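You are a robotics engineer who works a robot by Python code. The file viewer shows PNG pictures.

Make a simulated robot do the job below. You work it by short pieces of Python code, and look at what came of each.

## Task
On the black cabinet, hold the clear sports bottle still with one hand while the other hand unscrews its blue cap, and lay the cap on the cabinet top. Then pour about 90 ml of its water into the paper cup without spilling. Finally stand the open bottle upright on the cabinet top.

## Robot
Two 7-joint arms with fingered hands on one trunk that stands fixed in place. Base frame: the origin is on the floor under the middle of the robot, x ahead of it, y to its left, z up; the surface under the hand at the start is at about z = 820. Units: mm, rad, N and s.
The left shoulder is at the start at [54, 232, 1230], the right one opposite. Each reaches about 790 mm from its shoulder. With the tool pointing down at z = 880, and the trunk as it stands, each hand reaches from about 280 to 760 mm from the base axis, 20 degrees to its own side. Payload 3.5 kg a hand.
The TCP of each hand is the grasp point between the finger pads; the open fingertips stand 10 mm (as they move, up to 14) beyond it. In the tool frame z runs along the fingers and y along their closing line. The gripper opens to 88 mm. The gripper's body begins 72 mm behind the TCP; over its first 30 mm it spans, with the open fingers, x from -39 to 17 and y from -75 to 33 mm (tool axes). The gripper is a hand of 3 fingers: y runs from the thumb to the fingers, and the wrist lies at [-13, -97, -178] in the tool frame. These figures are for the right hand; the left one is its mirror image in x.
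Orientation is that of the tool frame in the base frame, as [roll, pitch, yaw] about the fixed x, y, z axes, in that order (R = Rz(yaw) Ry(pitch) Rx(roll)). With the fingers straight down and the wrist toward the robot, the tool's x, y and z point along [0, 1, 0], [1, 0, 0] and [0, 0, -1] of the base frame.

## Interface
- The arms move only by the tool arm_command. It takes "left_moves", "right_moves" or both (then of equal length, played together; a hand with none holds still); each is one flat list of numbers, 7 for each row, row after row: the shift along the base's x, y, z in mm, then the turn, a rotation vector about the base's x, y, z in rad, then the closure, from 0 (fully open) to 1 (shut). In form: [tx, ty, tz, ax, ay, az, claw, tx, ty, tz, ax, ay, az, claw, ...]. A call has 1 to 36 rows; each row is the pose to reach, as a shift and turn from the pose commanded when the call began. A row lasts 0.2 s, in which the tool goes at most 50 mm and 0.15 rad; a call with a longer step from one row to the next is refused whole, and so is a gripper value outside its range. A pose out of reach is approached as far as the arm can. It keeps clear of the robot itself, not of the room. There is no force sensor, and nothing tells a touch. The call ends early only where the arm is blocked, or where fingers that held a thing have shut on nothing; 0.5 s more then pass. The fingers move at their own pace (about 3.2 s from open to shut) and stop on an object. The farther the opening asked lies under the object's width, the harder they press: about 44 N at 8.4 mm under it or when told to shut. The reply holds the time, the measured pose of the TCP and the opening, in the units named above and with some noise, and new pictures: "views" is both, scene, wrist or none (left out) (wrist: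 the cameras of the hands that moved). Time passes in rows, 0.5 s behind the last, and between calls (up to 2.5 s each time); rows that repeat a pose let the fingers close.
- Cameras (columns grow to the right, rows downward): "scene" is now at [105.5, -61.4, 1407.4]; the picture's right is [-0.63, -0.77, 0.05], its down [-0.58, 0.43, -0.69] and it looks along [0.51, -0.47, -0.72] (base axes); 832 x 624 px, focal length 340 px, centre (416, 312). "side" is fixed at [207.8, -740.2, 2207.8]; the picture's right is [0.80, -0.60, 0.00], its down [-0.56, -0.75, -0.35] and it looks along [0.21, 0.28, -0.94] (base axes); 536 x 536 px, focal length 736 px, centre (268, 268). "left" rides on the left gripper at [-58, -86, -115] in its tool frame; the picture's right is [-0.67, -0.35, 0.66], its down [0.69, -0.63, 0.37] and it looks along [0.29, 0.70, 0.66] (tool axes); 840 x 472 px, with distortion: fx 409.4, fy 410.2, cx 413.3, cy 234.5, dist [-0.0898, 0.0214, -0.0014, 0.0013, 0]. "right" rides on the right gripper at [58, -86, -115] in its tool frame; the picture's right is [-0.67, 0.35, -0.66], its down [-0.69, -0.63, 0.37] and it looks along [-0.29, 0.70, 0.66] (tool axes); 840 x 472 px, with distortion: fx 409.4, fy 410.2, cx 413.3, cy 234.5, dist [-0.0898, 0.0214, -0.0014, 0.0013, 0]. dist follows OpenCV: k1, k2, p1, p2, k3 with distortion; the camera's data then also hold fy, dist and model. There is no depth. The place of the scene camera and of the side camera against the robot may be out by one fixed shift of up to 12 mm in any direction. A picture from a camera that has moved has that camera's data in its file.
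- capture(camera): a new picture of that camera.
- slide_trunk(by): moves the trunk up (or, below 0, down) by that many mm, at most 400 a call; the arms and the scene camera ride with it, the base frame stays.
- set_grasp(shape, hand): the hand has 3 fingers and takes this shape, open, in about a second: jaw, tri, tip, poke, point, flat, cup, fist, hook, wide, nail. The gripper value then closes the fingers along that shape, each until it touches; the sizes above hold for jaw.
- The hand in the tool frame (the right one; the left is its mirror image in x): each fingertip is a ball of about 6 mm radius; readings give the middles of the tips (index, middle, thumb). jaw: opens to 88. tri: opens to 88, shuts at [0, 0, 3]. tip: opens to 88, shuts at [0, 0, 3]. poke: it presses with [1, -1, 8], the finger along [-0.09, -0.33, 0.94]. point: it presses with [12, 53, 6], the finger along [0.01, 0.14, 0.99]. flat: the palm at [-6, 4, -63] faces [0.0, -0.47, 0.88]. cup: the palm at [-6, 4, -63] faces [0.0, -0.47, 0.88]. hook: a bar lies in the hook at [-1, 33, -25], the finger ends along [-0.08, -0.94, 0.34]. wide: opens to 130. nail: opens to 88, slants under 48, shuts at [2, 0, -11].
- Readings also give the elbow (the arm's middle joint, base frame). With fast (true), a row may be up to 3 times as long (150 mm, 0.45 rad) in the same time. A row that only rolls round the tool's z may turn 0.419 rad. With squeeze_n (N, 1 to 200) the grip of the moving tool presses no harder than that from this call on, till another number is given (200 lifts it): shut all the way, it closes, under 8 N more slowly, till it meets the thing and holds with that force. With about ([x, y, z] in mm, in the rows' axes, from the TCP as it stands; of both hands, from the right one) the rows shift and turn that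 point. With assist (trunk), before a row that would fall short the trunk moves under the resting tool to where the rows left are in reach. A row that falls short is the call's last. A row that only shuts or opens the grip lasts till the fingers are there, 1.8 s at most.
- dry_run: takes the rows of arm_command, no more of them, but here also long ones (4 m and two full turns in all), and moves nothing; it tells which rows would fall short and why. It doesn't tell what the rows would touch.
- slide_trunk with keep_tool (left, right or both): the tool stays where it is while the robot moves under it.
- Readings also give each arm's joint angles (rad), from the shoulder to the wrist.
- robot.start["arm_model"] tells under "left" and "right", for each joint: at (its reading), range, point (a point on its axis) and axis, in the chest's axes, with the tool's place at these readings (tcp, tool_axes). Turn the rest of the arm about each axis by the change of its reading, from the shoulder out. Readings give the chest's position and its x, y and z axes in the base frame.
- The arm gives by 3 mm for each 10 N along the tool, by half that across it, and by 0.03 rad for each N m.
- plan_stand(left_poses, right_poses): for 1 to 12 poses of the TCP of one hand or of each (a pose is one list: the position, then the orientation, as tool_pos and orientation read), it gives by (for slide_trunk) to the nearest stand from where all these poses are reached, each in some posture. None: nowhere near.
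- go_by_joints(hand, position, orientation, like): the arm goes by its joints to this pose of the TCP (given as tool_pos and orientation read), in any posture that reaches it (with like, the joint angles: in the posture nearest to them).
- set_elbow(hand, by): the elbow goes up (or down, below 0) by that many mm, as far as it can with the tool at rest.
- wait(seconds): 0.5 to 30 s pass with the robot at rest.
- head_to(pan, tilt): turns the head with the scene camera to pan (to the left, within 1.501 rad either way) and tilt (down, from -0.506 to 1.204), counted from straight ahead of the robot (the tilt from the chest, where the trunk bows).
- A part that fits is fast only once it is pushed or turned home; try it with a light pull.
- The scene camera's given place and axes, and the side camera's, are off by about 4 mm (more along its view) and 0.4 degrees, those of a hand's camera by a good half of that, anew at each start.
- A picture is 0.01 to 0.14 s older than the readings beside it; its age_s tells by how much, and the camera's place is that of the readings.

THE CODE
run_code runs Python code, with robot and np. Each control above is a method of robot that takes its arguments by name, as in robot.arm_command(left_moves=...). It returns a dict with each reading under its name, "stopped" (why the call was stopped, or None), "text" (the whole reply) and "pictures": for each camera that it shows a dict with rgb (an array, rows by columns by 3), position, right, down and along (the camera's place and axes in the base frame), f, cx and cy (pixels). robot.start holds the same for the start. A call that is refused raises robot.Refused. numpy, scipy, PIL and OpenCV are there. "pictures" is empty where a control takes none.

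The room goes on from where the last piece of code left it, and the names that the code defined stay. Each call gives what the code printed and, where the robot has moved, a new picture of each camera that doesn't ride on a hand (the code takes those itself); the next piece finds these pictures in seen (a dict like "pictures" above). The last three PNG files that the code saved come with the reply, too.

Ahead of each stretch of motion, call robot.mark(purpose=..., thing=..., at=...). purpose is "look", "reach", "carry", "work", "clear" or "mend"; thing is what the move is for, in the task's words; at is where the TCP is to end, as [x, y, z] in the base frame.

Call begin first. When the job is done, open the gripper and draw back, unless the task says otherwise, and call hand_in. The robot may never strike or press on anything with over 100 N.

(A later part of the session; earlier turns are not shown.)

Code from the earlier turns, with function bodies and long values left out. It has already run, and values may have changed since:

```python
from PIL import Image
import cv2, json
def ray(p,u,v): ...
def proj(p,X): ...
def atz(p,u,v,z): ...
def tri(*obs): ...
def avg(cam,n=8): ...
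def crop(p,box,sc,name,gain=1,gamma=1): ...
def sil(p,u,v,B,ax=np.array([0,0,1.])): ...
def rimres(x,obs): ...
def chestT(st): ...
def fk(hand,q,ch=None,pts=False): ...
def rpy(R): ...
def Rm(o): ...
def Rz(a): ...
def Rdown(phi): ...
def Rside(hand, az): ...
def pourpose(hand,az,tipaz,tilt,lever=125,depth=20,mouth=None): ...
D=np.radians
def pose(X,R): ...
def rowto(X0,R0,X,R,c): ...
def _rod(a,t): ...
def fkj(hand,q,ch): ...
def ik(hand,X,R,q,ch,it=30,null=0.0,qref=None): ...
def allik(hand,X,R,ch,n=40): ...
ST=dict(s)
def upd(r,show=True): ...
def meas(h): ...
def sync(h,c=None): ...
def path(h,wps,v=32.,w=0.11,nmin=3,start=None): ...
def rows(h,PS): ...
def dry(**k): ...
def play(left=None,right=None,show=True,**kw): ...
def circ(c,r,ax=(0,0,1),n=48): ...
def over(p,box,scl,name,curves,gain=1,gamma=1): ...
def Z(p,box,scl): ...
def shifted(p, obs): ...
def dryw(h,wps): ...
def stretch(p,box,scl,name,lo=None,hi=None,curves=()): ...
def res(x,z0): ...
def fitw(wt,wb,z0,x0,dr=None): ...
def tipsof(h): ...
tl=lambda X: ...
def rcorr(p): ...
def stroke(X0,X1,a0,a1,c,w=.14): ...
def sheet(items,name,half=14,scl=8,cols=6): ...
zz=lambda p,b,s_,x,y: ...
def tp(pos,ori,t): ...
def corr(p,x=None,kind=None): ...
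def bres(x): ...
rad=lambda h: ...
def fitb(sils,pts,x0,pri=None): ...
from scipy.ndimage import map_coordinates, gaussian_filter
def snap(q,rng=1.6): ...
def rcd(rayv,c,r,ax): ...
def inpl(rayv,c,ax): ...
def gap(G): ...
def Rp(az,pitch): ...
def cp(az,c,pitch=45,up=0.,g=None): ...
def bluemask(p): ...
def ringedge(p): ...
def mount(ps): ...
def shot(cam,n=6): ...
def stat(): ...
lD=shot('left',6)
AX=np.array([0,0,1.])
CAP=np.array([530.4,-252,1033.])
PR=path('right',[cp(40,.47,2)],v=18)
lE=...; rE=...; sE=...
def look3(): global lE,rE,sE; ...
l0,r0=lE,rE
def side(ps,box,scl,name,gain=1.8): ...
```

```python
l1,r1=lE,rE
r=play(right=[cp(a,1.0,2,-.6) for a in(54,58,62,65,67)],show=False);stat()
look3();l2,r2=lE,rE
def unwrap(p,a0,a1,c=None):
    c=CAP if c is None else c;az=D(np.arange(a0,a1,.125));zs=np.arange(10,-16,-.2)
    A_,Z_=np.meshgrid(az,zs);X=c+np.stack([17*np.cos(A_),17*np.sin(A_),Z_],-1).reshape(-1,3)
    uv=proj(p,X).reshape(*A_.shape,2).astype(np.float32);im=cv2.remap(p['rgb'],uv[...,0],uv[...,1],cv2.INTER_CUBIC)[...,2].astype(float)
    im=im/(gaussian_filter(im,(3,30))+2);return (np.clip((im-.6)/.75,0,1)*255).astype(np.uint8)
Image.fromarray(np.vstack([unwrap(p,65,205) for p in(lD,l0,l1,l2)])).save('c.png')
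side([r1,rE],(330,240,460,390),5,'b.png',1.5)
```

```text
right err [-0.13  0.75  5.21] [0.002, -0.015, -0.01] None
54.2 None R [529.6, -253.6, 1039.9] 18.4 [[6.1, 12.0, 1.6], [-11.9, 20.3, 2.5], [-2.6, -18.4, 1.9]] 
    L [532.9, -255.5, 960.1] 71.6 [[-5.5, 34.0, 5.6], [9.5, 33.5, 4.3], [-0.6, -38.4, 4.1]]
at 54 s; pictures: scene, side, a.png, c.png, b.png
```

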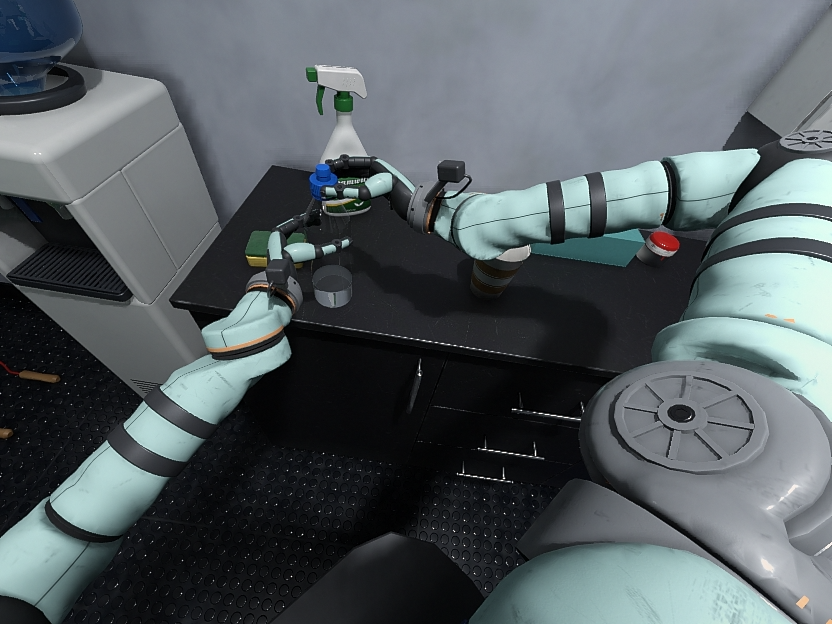

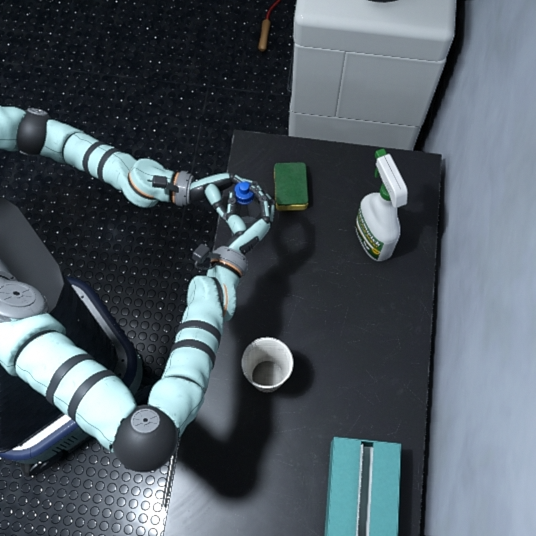

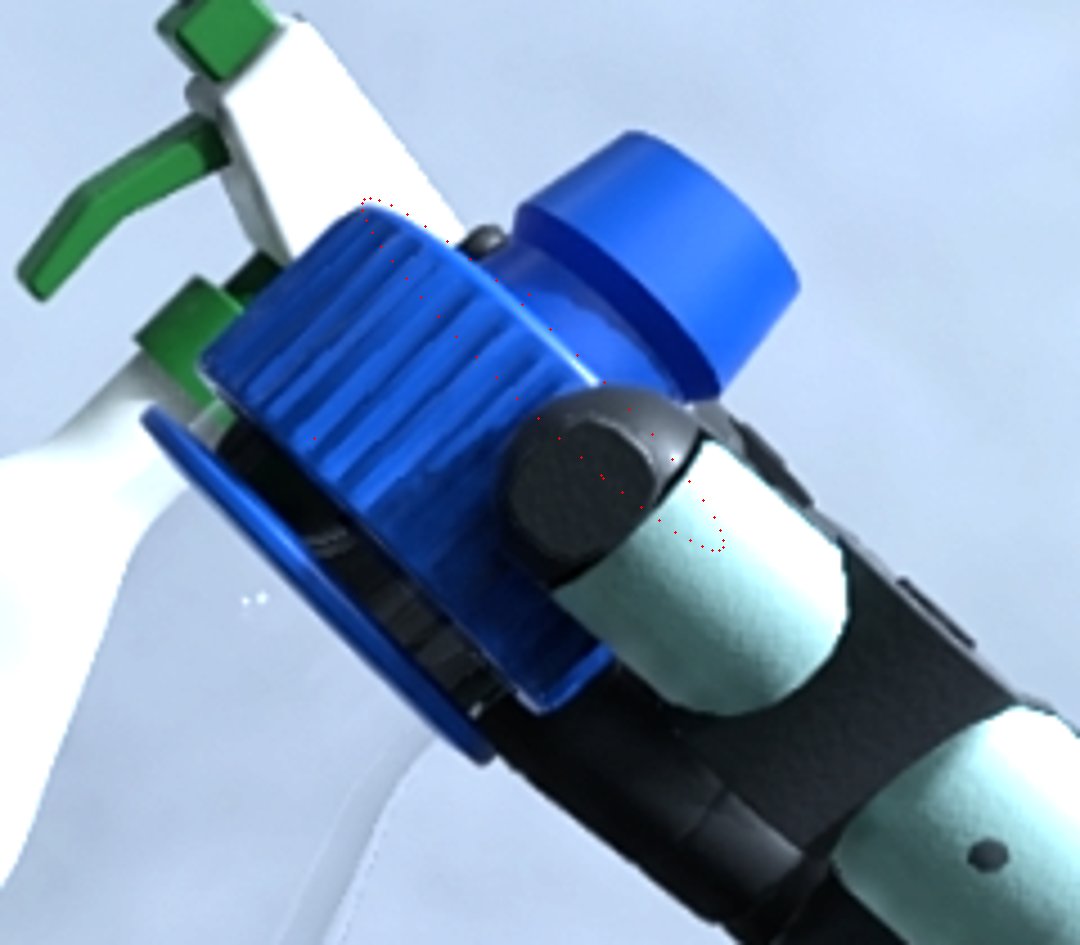

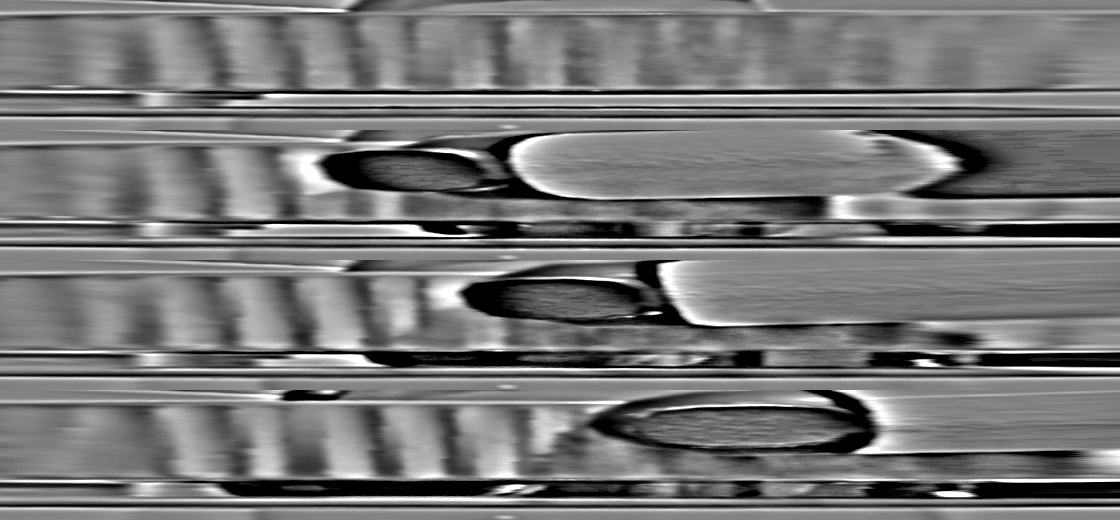

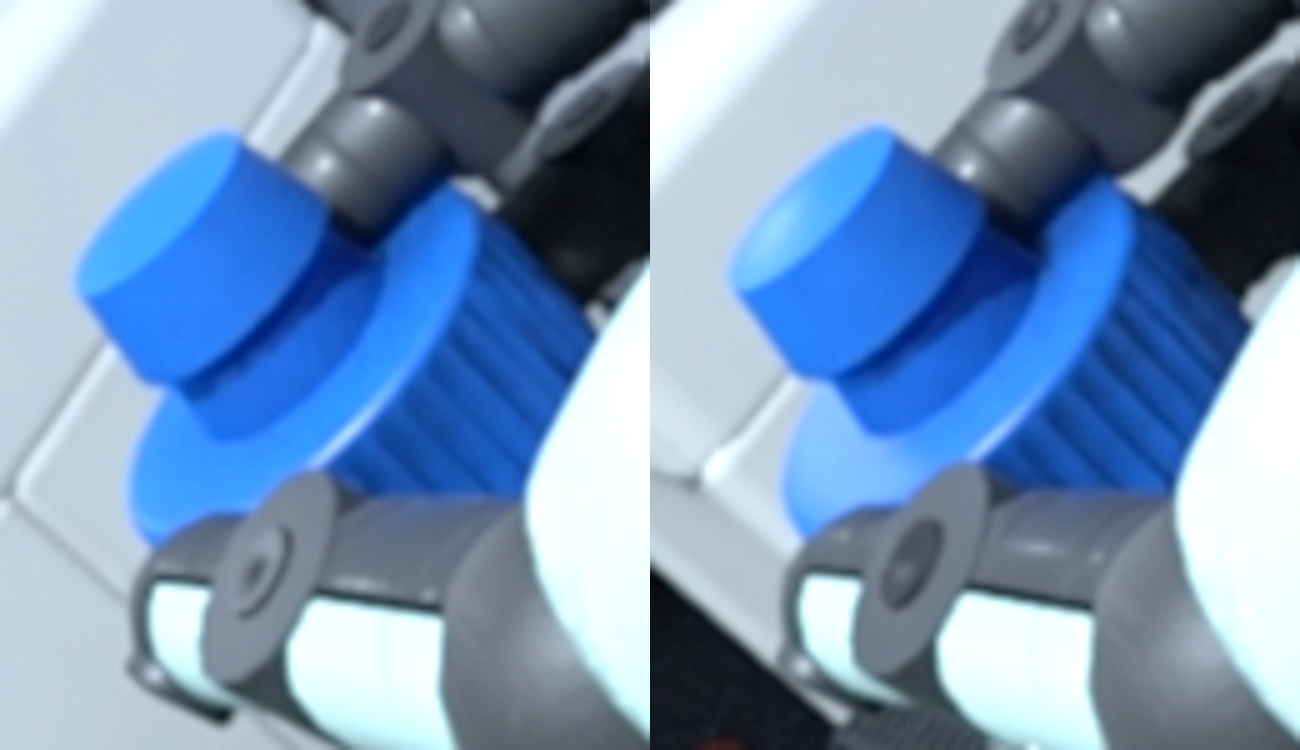

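```python
ch=chestT(ST);dE=shot('side',3)
def wristcurves(p,h,rs=(50,75)):
    x,R,J,PP=fkj(h,np.array(ST[h+'_joint angles']),ch);W=PP[5];v=W-p['position'];v/=np.linalg.norm(v)
    return [circ(W,r_,v) for r_ in rs]+[W+np.outer(np.arange(-60,61,6),J[3:,5])]
stretch(sE,(180,130,580,420),3,'a.png',0,255,wristcurves(sE,'right')+wristcurves(sE,'left'))
stretch(dE,(90,120,420,420),3.5,'b.png',0,255,wristcurves(dE,'right')+wristcurves(dE,'left'))
print(ST['right_joint angles'],ST['right_elbow'])
print('spray neck',tri((sE,344,102),(dE,387,191),(lE,522,142)))
```

```text
[1.072, 1.761, -1.241, 2.185, 1.855, 0.559, 0.979] [158.4, -526.6, 1157.2]
spray neck (array([ 736.54, -402.75, 1036.61]), [np.float64(4.846681456279155), np.float64(3.856555816422919), np.float64(7.113757734122137)])
at 54 s; pictures: a.png, b.png
```

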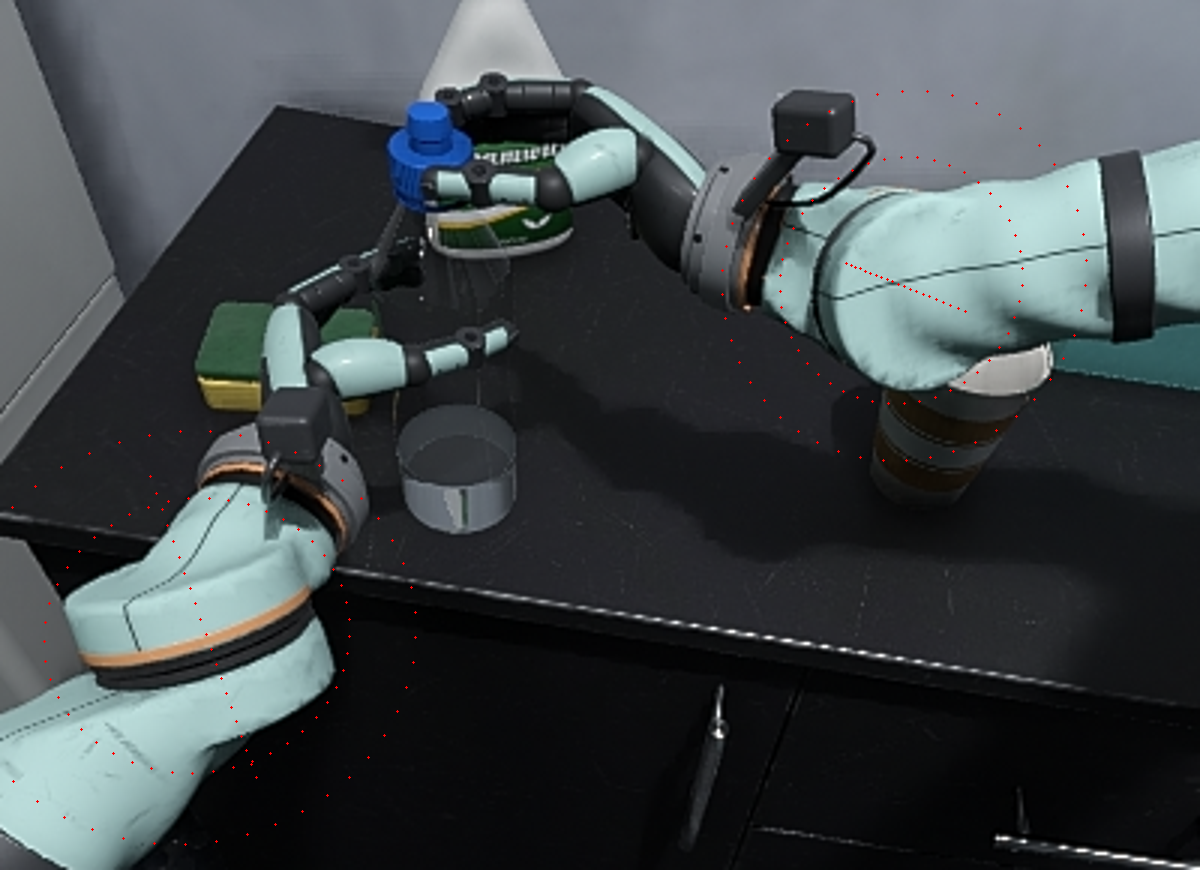

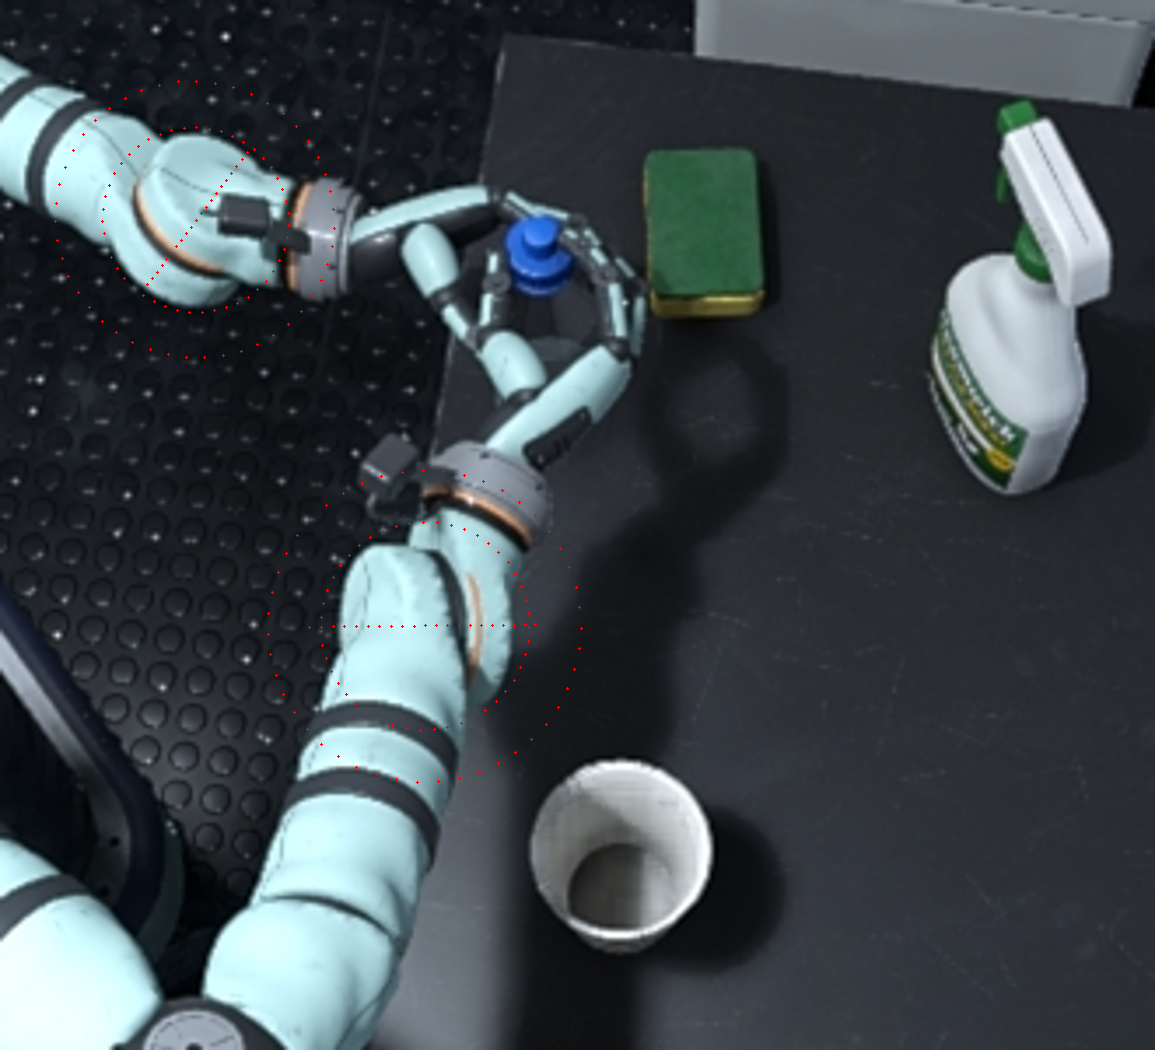

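```python
def sweep(a0,a1,step):
    n=int(np.ceil(abs(a1-a0)/step+2));sp=np.minimum(1,np.minimum(np.arange(1,n+1),np.arange(n,0,-1))/3.);return a0+(a1-a0)*np.cumsum(sp)/sp.sum()
PR=[cp(a,1.0,2,np.interp(a,[67,90,143],[-.6,2.2,3.])) for a in sweep(67,143,6)]
if dry(right=PR):
    r=play(right=PR,show=False);stat();print(ST['right_joint angles'],ST['right_elbow'])
    look3();l3,r3=lE,rE
    side([l0,l3],(500,100,660,260),4,'c.png',1.5)
```

```text
DRY every row is in reach
right err [-0.01 -0.88  1.31] [0.007, 0.002, -0.007] None
57.6 None R [532.5, -254.1, 1039.6] 18.2 [[6.1, 12.0, 1.6], [-7.9, 21.9, 3.1], [-0.8, -17.9, 2.4]] 
    L [533.3, -253.6, 960.4] 71.1 [[-4.9, 35.2, 6.4], [7.9, 32.7, 3.6], [-0.6, -38.4, 4.1]]
[1.466, 1.051, -1.457, 0.791, -0.684, 2.262, 2.059] [332.7, -417.2, 1092.5]
at 58 s; pictures: scene, side, a.png, b.png, c.png
```

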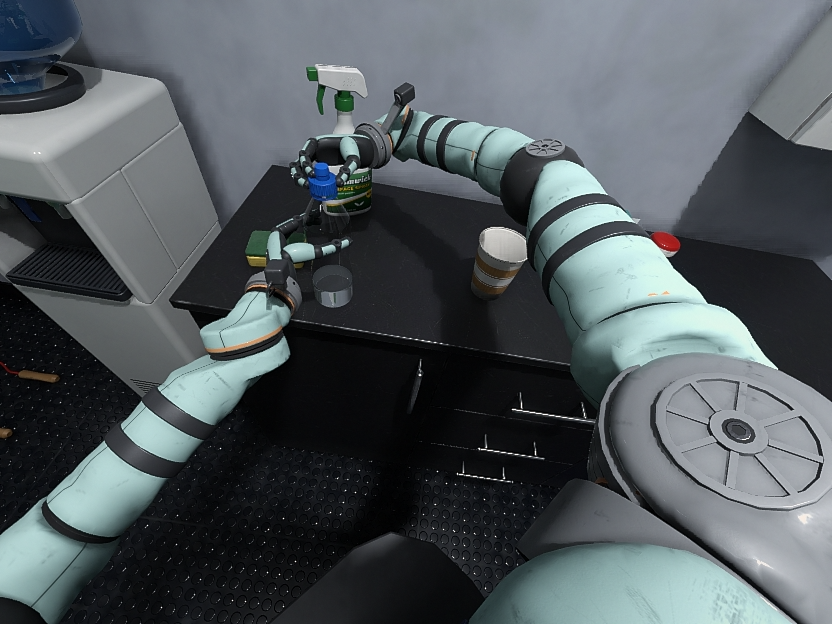

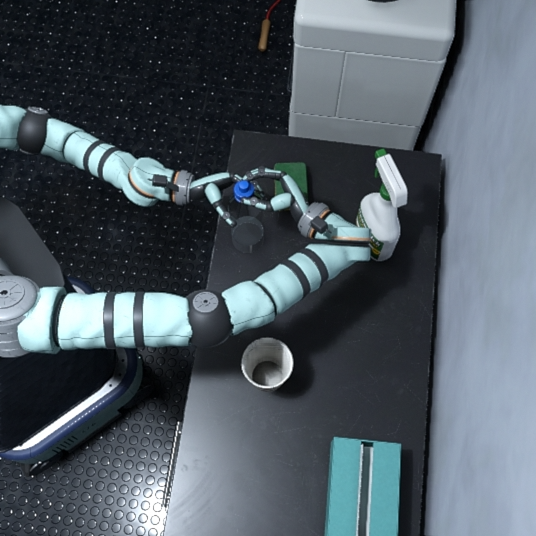

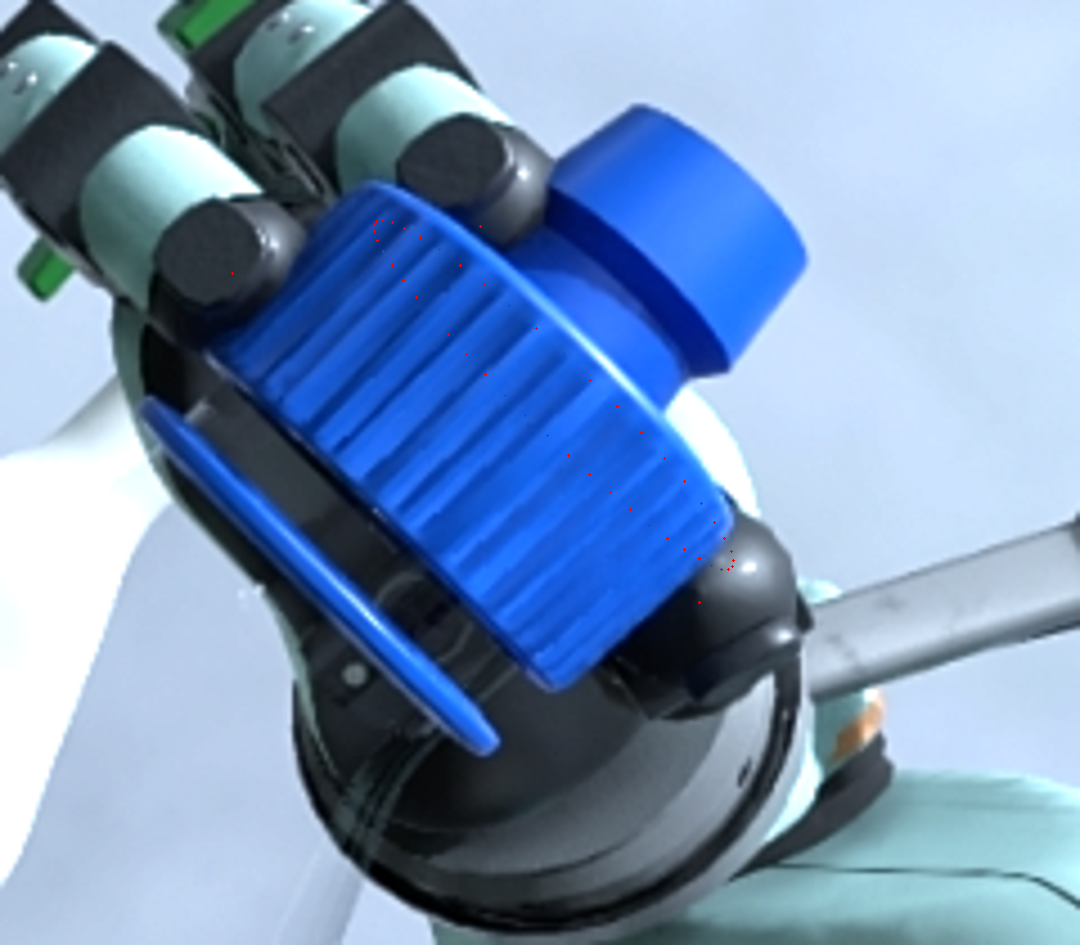

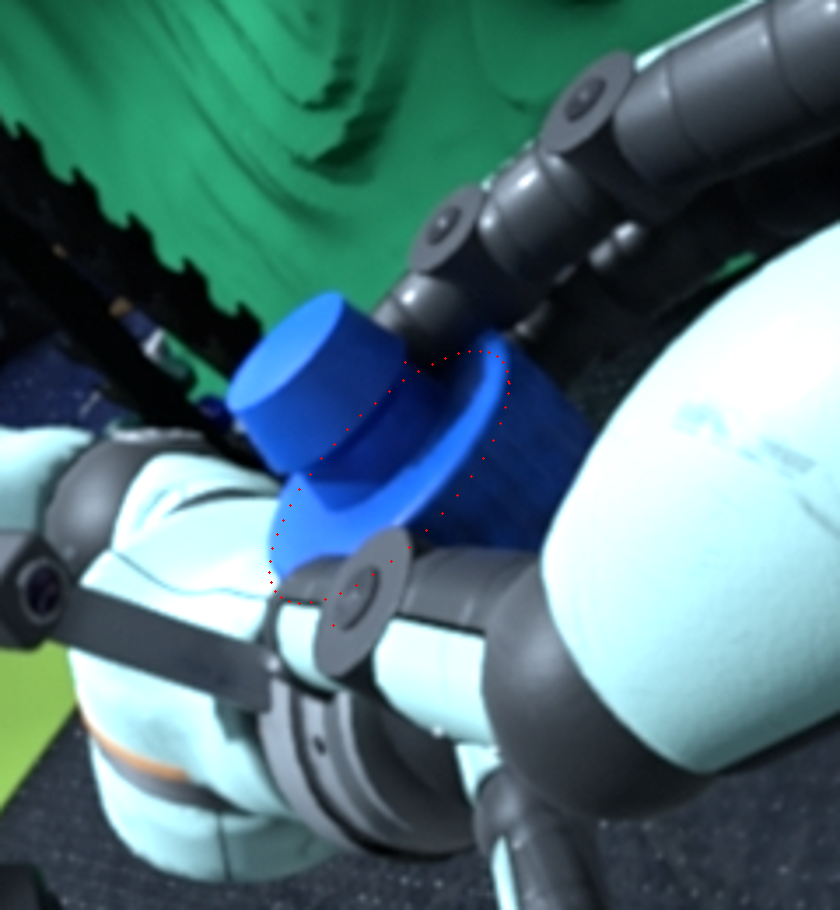

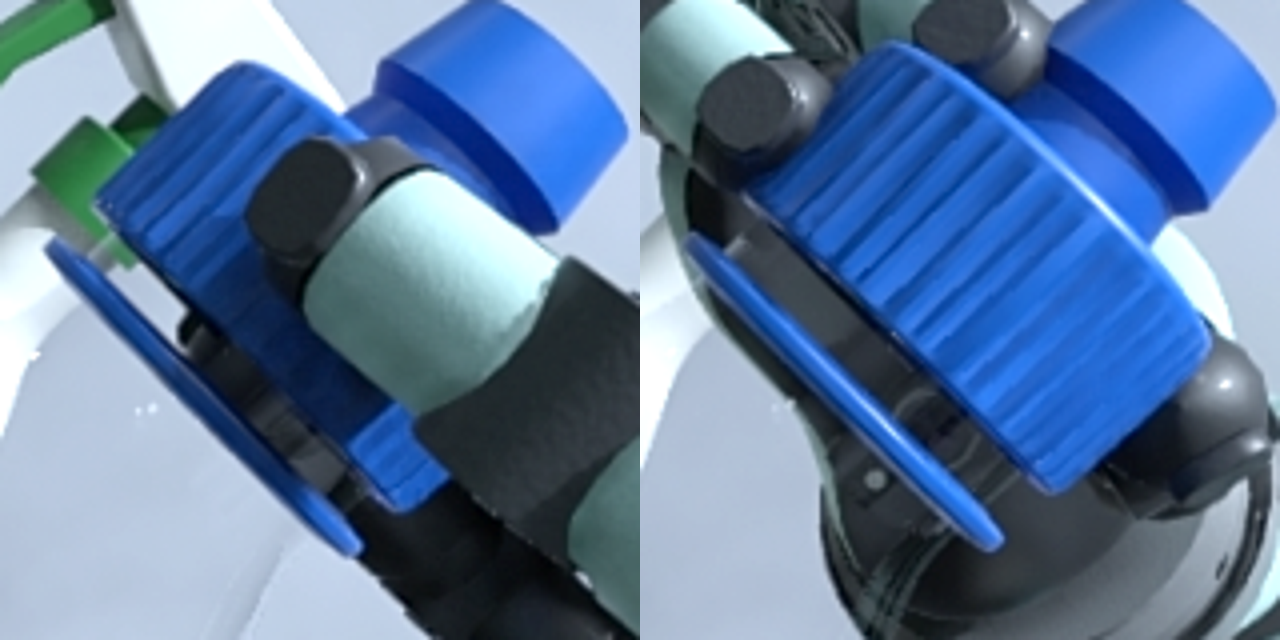

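```python
def back(a1,a0,up0,up1):
    PR=[cp(a1,.42,2,up0)]+[cp(a,.42,2,np.interp(a,[a0,a1],[up1,up0])) for a in sweep(a1,a0,8)]
    if dry(right=PR):
        robot.mark(purpose='reach',thing='blue cap',at=PR[-1][0].round().tolist())
        play(right=PR,show=False);stat();print(ST['right_joint angles'],ST['right_elbow']);look3()
back(143,22,3.,0.7)
```

```text
DRY every row is in reach
right err [ 0.73 -0.21 -0.59] [0.0, 0.009, 0.002] None
62.9 None R [529.0, -253.4, 1035.4] 51.2 [[5.3, 31.9, 2.7], [-9.1, 31.6, 2.5], [0.4, -33.2, 2.4]] 
    L [532.4, -255.4, 961.2] 71.2 [[-6.3, 33.8, 5.6], [8.9, 32.0, 3.9], [-0.6, -38.4, 4.1]]
[1.171, 1.398, -1.223, 2.477, 2.283, 1.988, -0.473] [245.2, -497.3, 1097.1]
at 63 s; pictures: scene, side, a.png, b.png, c.png
```

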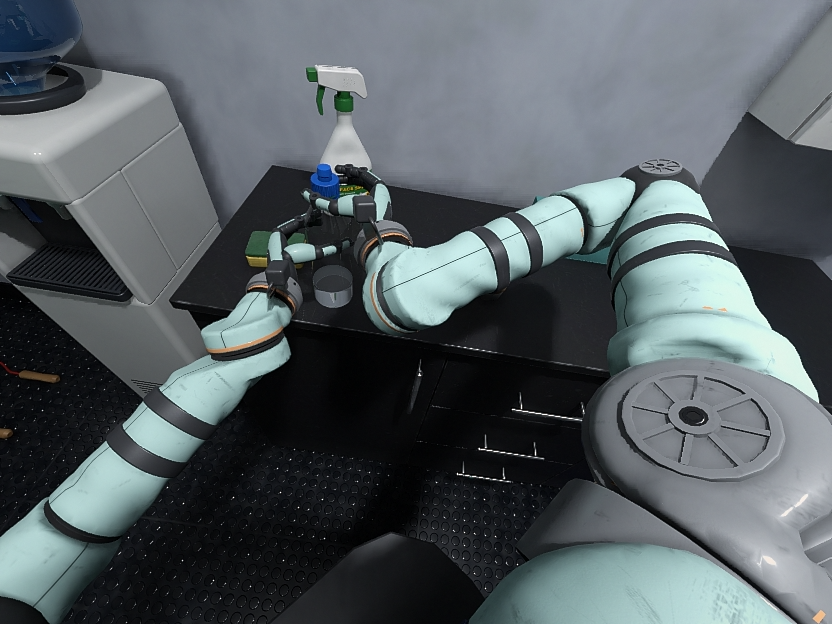

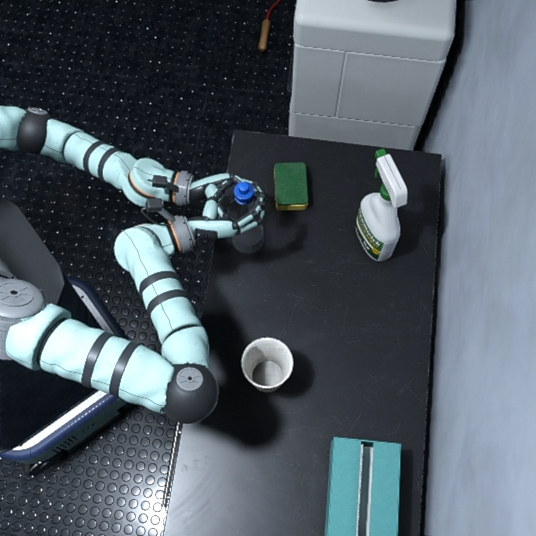

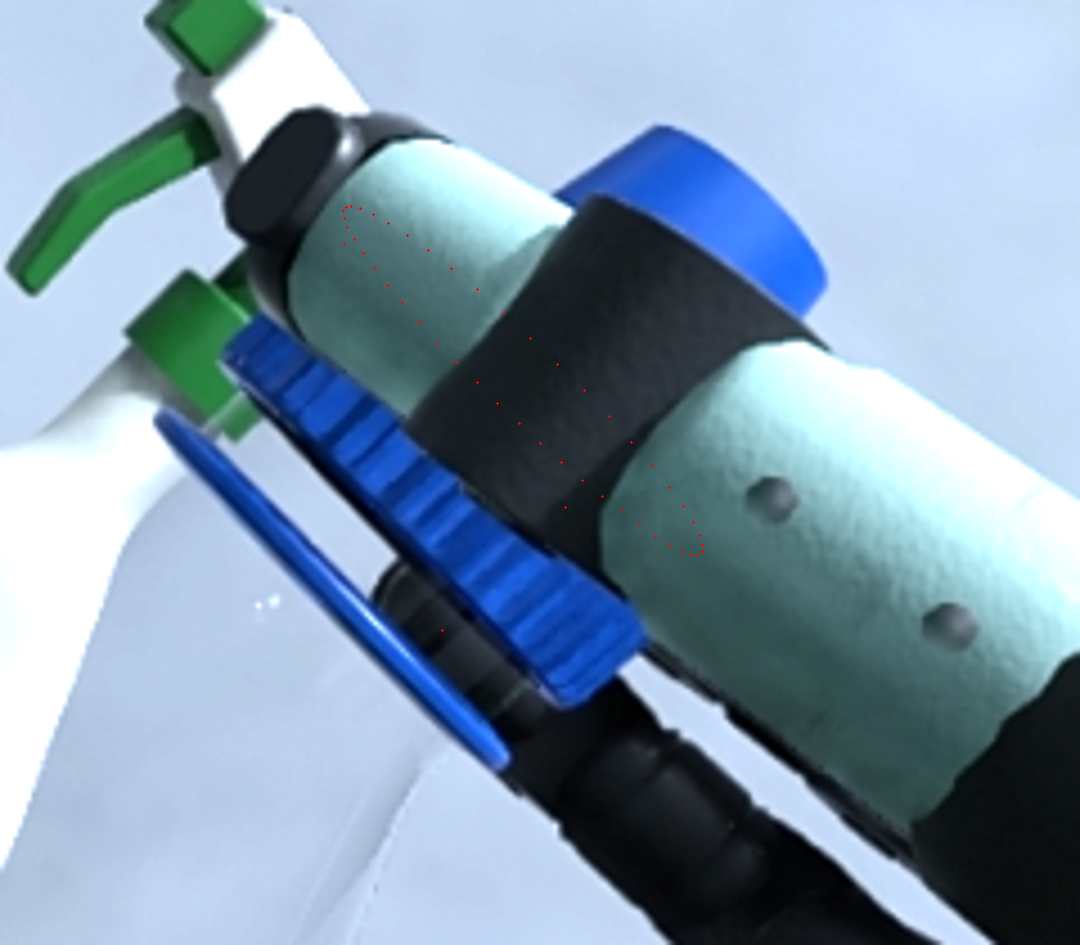

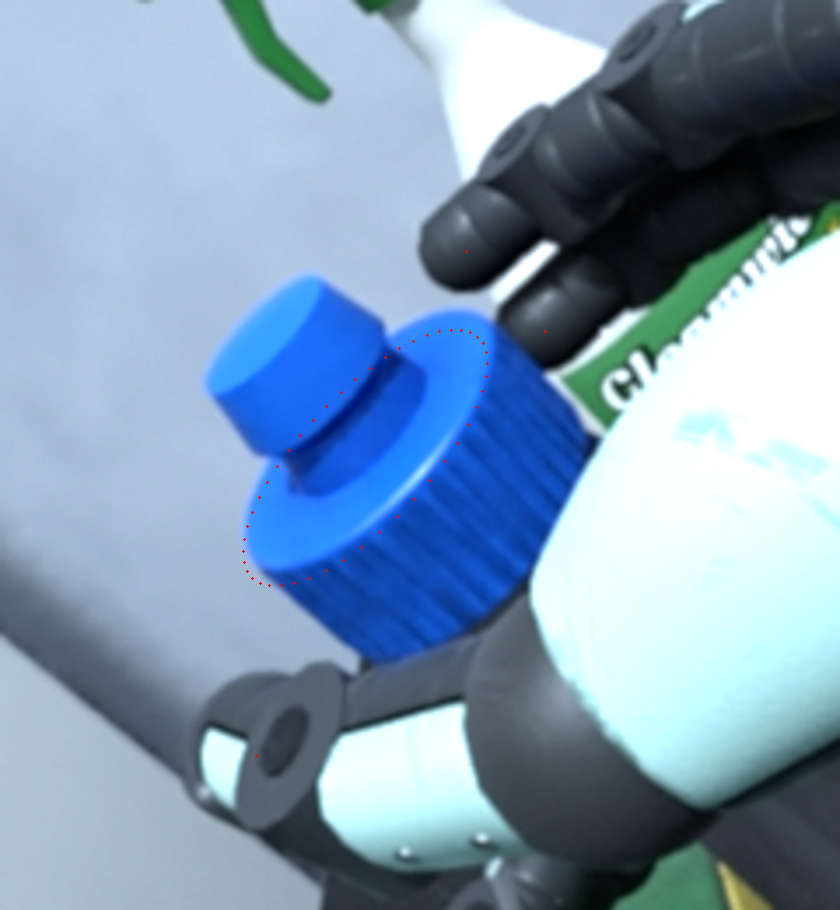

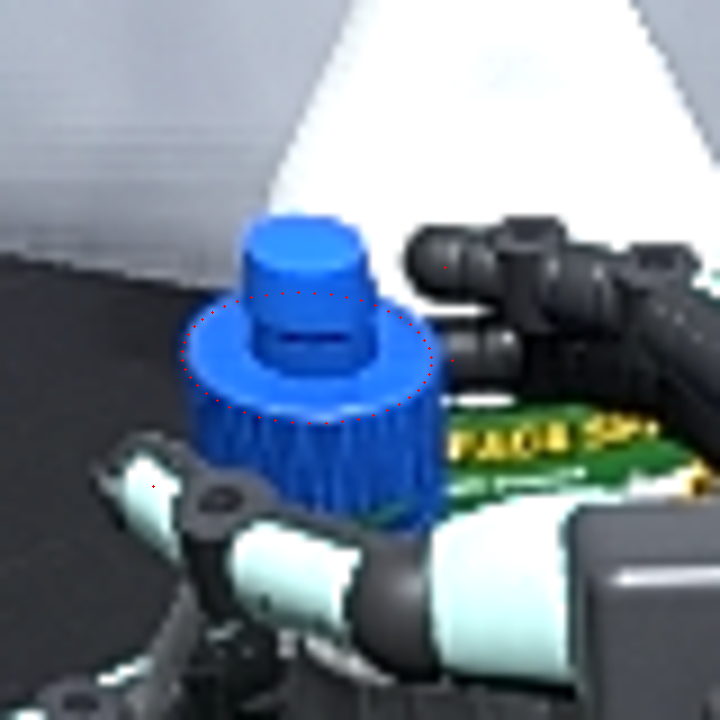

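```python
def turn(a0,a1,up0,up1,sq=26):
    play(right=[cp(a0,.47,2,up0),cp(a0,1.0,2,up0)],squeeze_n=sq,show=False);stat()
    t=np.array(ST['right_fingertips'])
    if not(max(t[0,1],t[1,1])-t[2,1]>35): print('bad grip');look3();return
    PR=[cp(a,1.0,2,np.interp(a,[a0,a1],[up0,up1])) for a in sweep(a0,a1,6.5)]
    if dry(right=PR):
        robot.mark(purpose='work',thing='blue cap',at=PR[-1][0].round().tolist())
        play(right=PR,show=False);stat();look3()
turn(22,145,1.3,4.3)
l4=lE;side([l3,l4],(500,85,660,260),4,'c.png',1.5)
```

```text
right err [ 1.43 -0.21  0.81] [0.001, 0.003, 0.004] None
64.8 None R [529.7, -253.4, 1037.4] 26.7 [[2.9, 20.7, 2.4], [-9.1, 21.5, 3.6], [-0.3, -21.2, 1.7]] 
    L [532.0, -255.7, 961.5] 69.3 [[-4.9, 33.3, 6.4], [8.9, 32.0, 3.9], [-0.6, -38.4, 4.1]]
DRY every row is in reach
right err [ 0.14 -0.16 -0.79] [-0.007, 0.008, -0.003] None
69.5 None R [532.7, -253.3, 1038.8] 25.0 [[3.1, 18.7, 2.9], [-8.0, 20.5, 1.7], [-1.7, -20.9, 2.0]] 
    L [535.1, -255.8, 961.0] 69.3 [[-5.3, 33.9, 6.1], [8.2, 32.8, 4.9], [-0.9, -38.5, 3.9]]
at 69 s; pictures: scene, side, a.png, b.png, c.png
```

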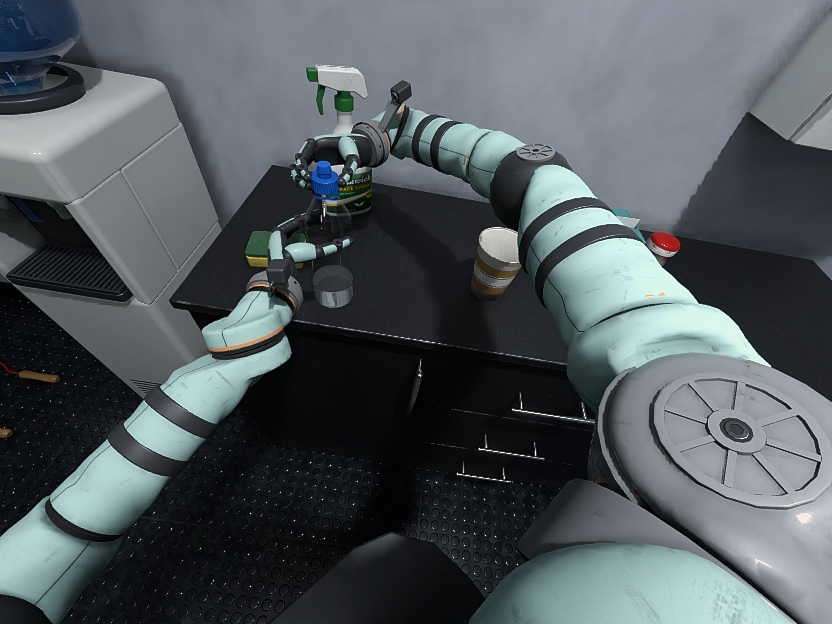

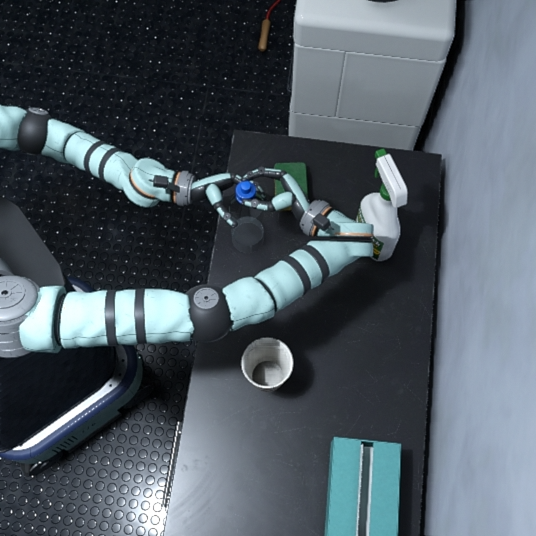

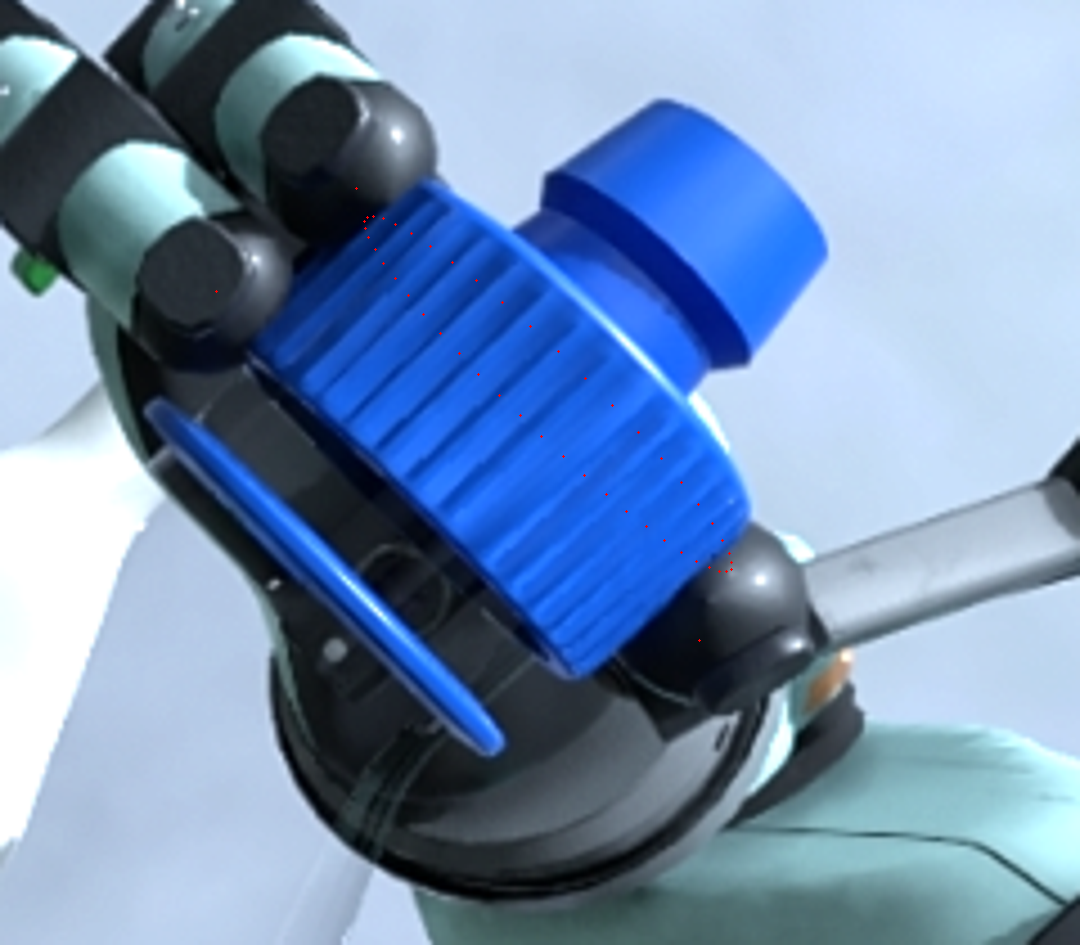

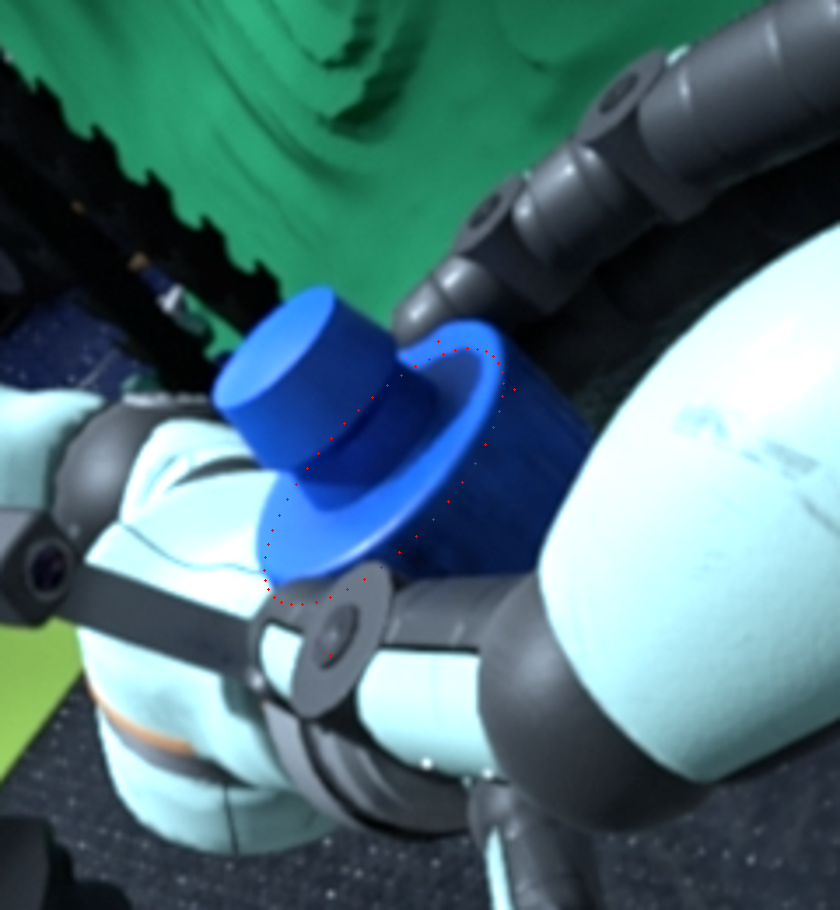

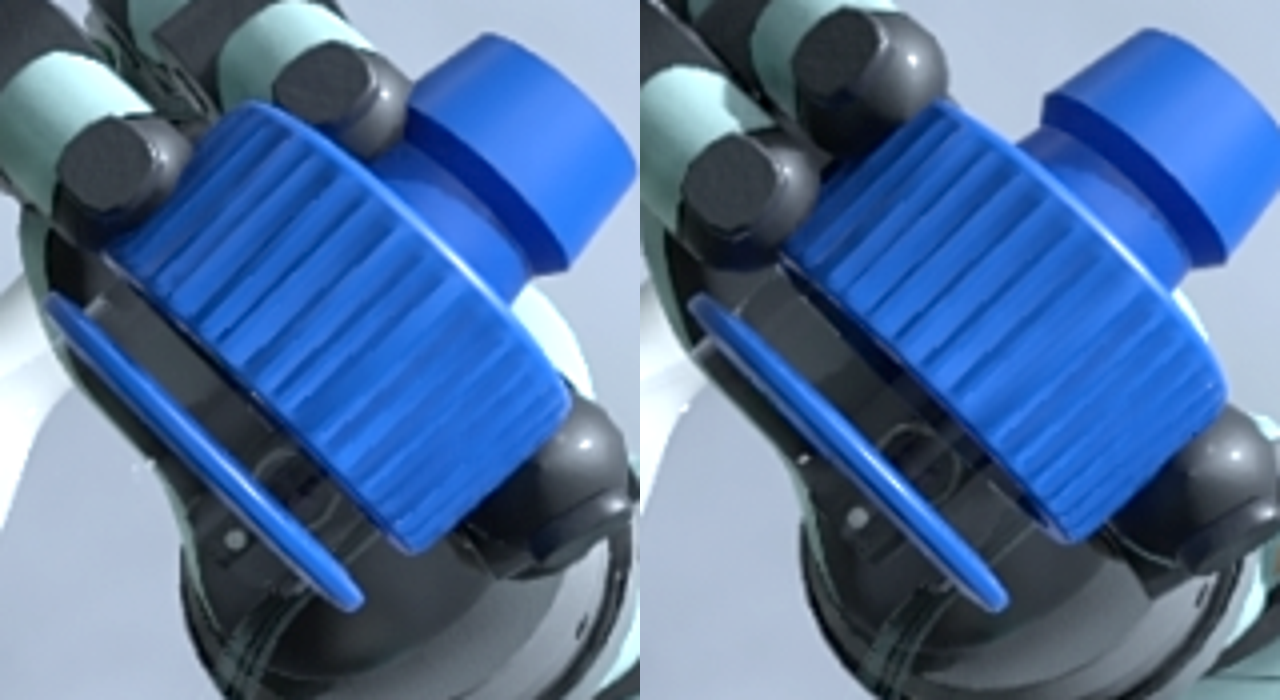

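```python
rref=None
back(145,22,4.3,2.6)
def capcen(p):
    m=bluemask(p);m[:,:300]=0;m[:,480:]=0;m[:230]=0;m=cv2.morphologyEx(m.astype(np.uint8),cv2.MORPH_OPEN,np.ones((3,3)));ys,xs=np.nonzero(m);return int(xs.min()),int(ys.min())
print(capcen(r0),capcen(rE))
if np.abs(np.subtract(capcen(rE),capcen(r0))).max()<=6:
    turn(22,145,2.7,7.0)
    l5=lE;side([l4,l5],(500,75,660,260),4,'c.png',1.5)
```

```text
DRY every row is in reach
right err [-0.77  0.49 -0.19] [0.002, 0.003, -0.0] None
74.6 None R [527.5, -252.7, 1037.7] 50.8 [[4.2, 31.4, 3.6], [-8.6, 30.6, 3.6], [0.4, -33.3, 2.6]] 
    L [532.7, -255.5, 960.9] 70.0 [[-6.0, 34.1, 5.5], [8.1, 31.9, 5.3], [-0.9, -38.5, 3.9]]
[1.038, 1.37, -1.063, 2.478, 2.276, 1.969, -0.541] [233.9, -501.2, 1075.5]
(339, 262) (338, 261)
right err [0.23 0.59 0.81] [0.002, -0.005, 0.001] None
76.5 None R [528.5, -252.6, 1038.8] 25.3 [[6.7, 18.7, 3.3], [-10.2, 19.7, 3.9], [0.9, -19.8, 2.2]] 
    L [530.7, -255.8, 960.7] 69.3 [[-5.7, 32.5, 6.4], [9.5, 31.9, 4.9], [-0.9, -38.5, 3.9]]
DRY every row is in reach
right err [ 0.04 -0.36  0.61] [-0.003, 0.002, -0.002] None
81.1 None R [532.6, -253.5, 1042.9] 23.4 [[5.9, 14.2, 1.5], [-7.8, 21.7, 3.3], [1.0, -18.9, 1.2]] 
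    L [534.7, -255.4, 960.5] 69.3 [[-5.7, 33.5, 5.8], [9.9, 33.5, 4.4], [-1.2, -36.7, 4.3]]
at 81 s; pictures: scene, side, a.png, b.png, c.png
```

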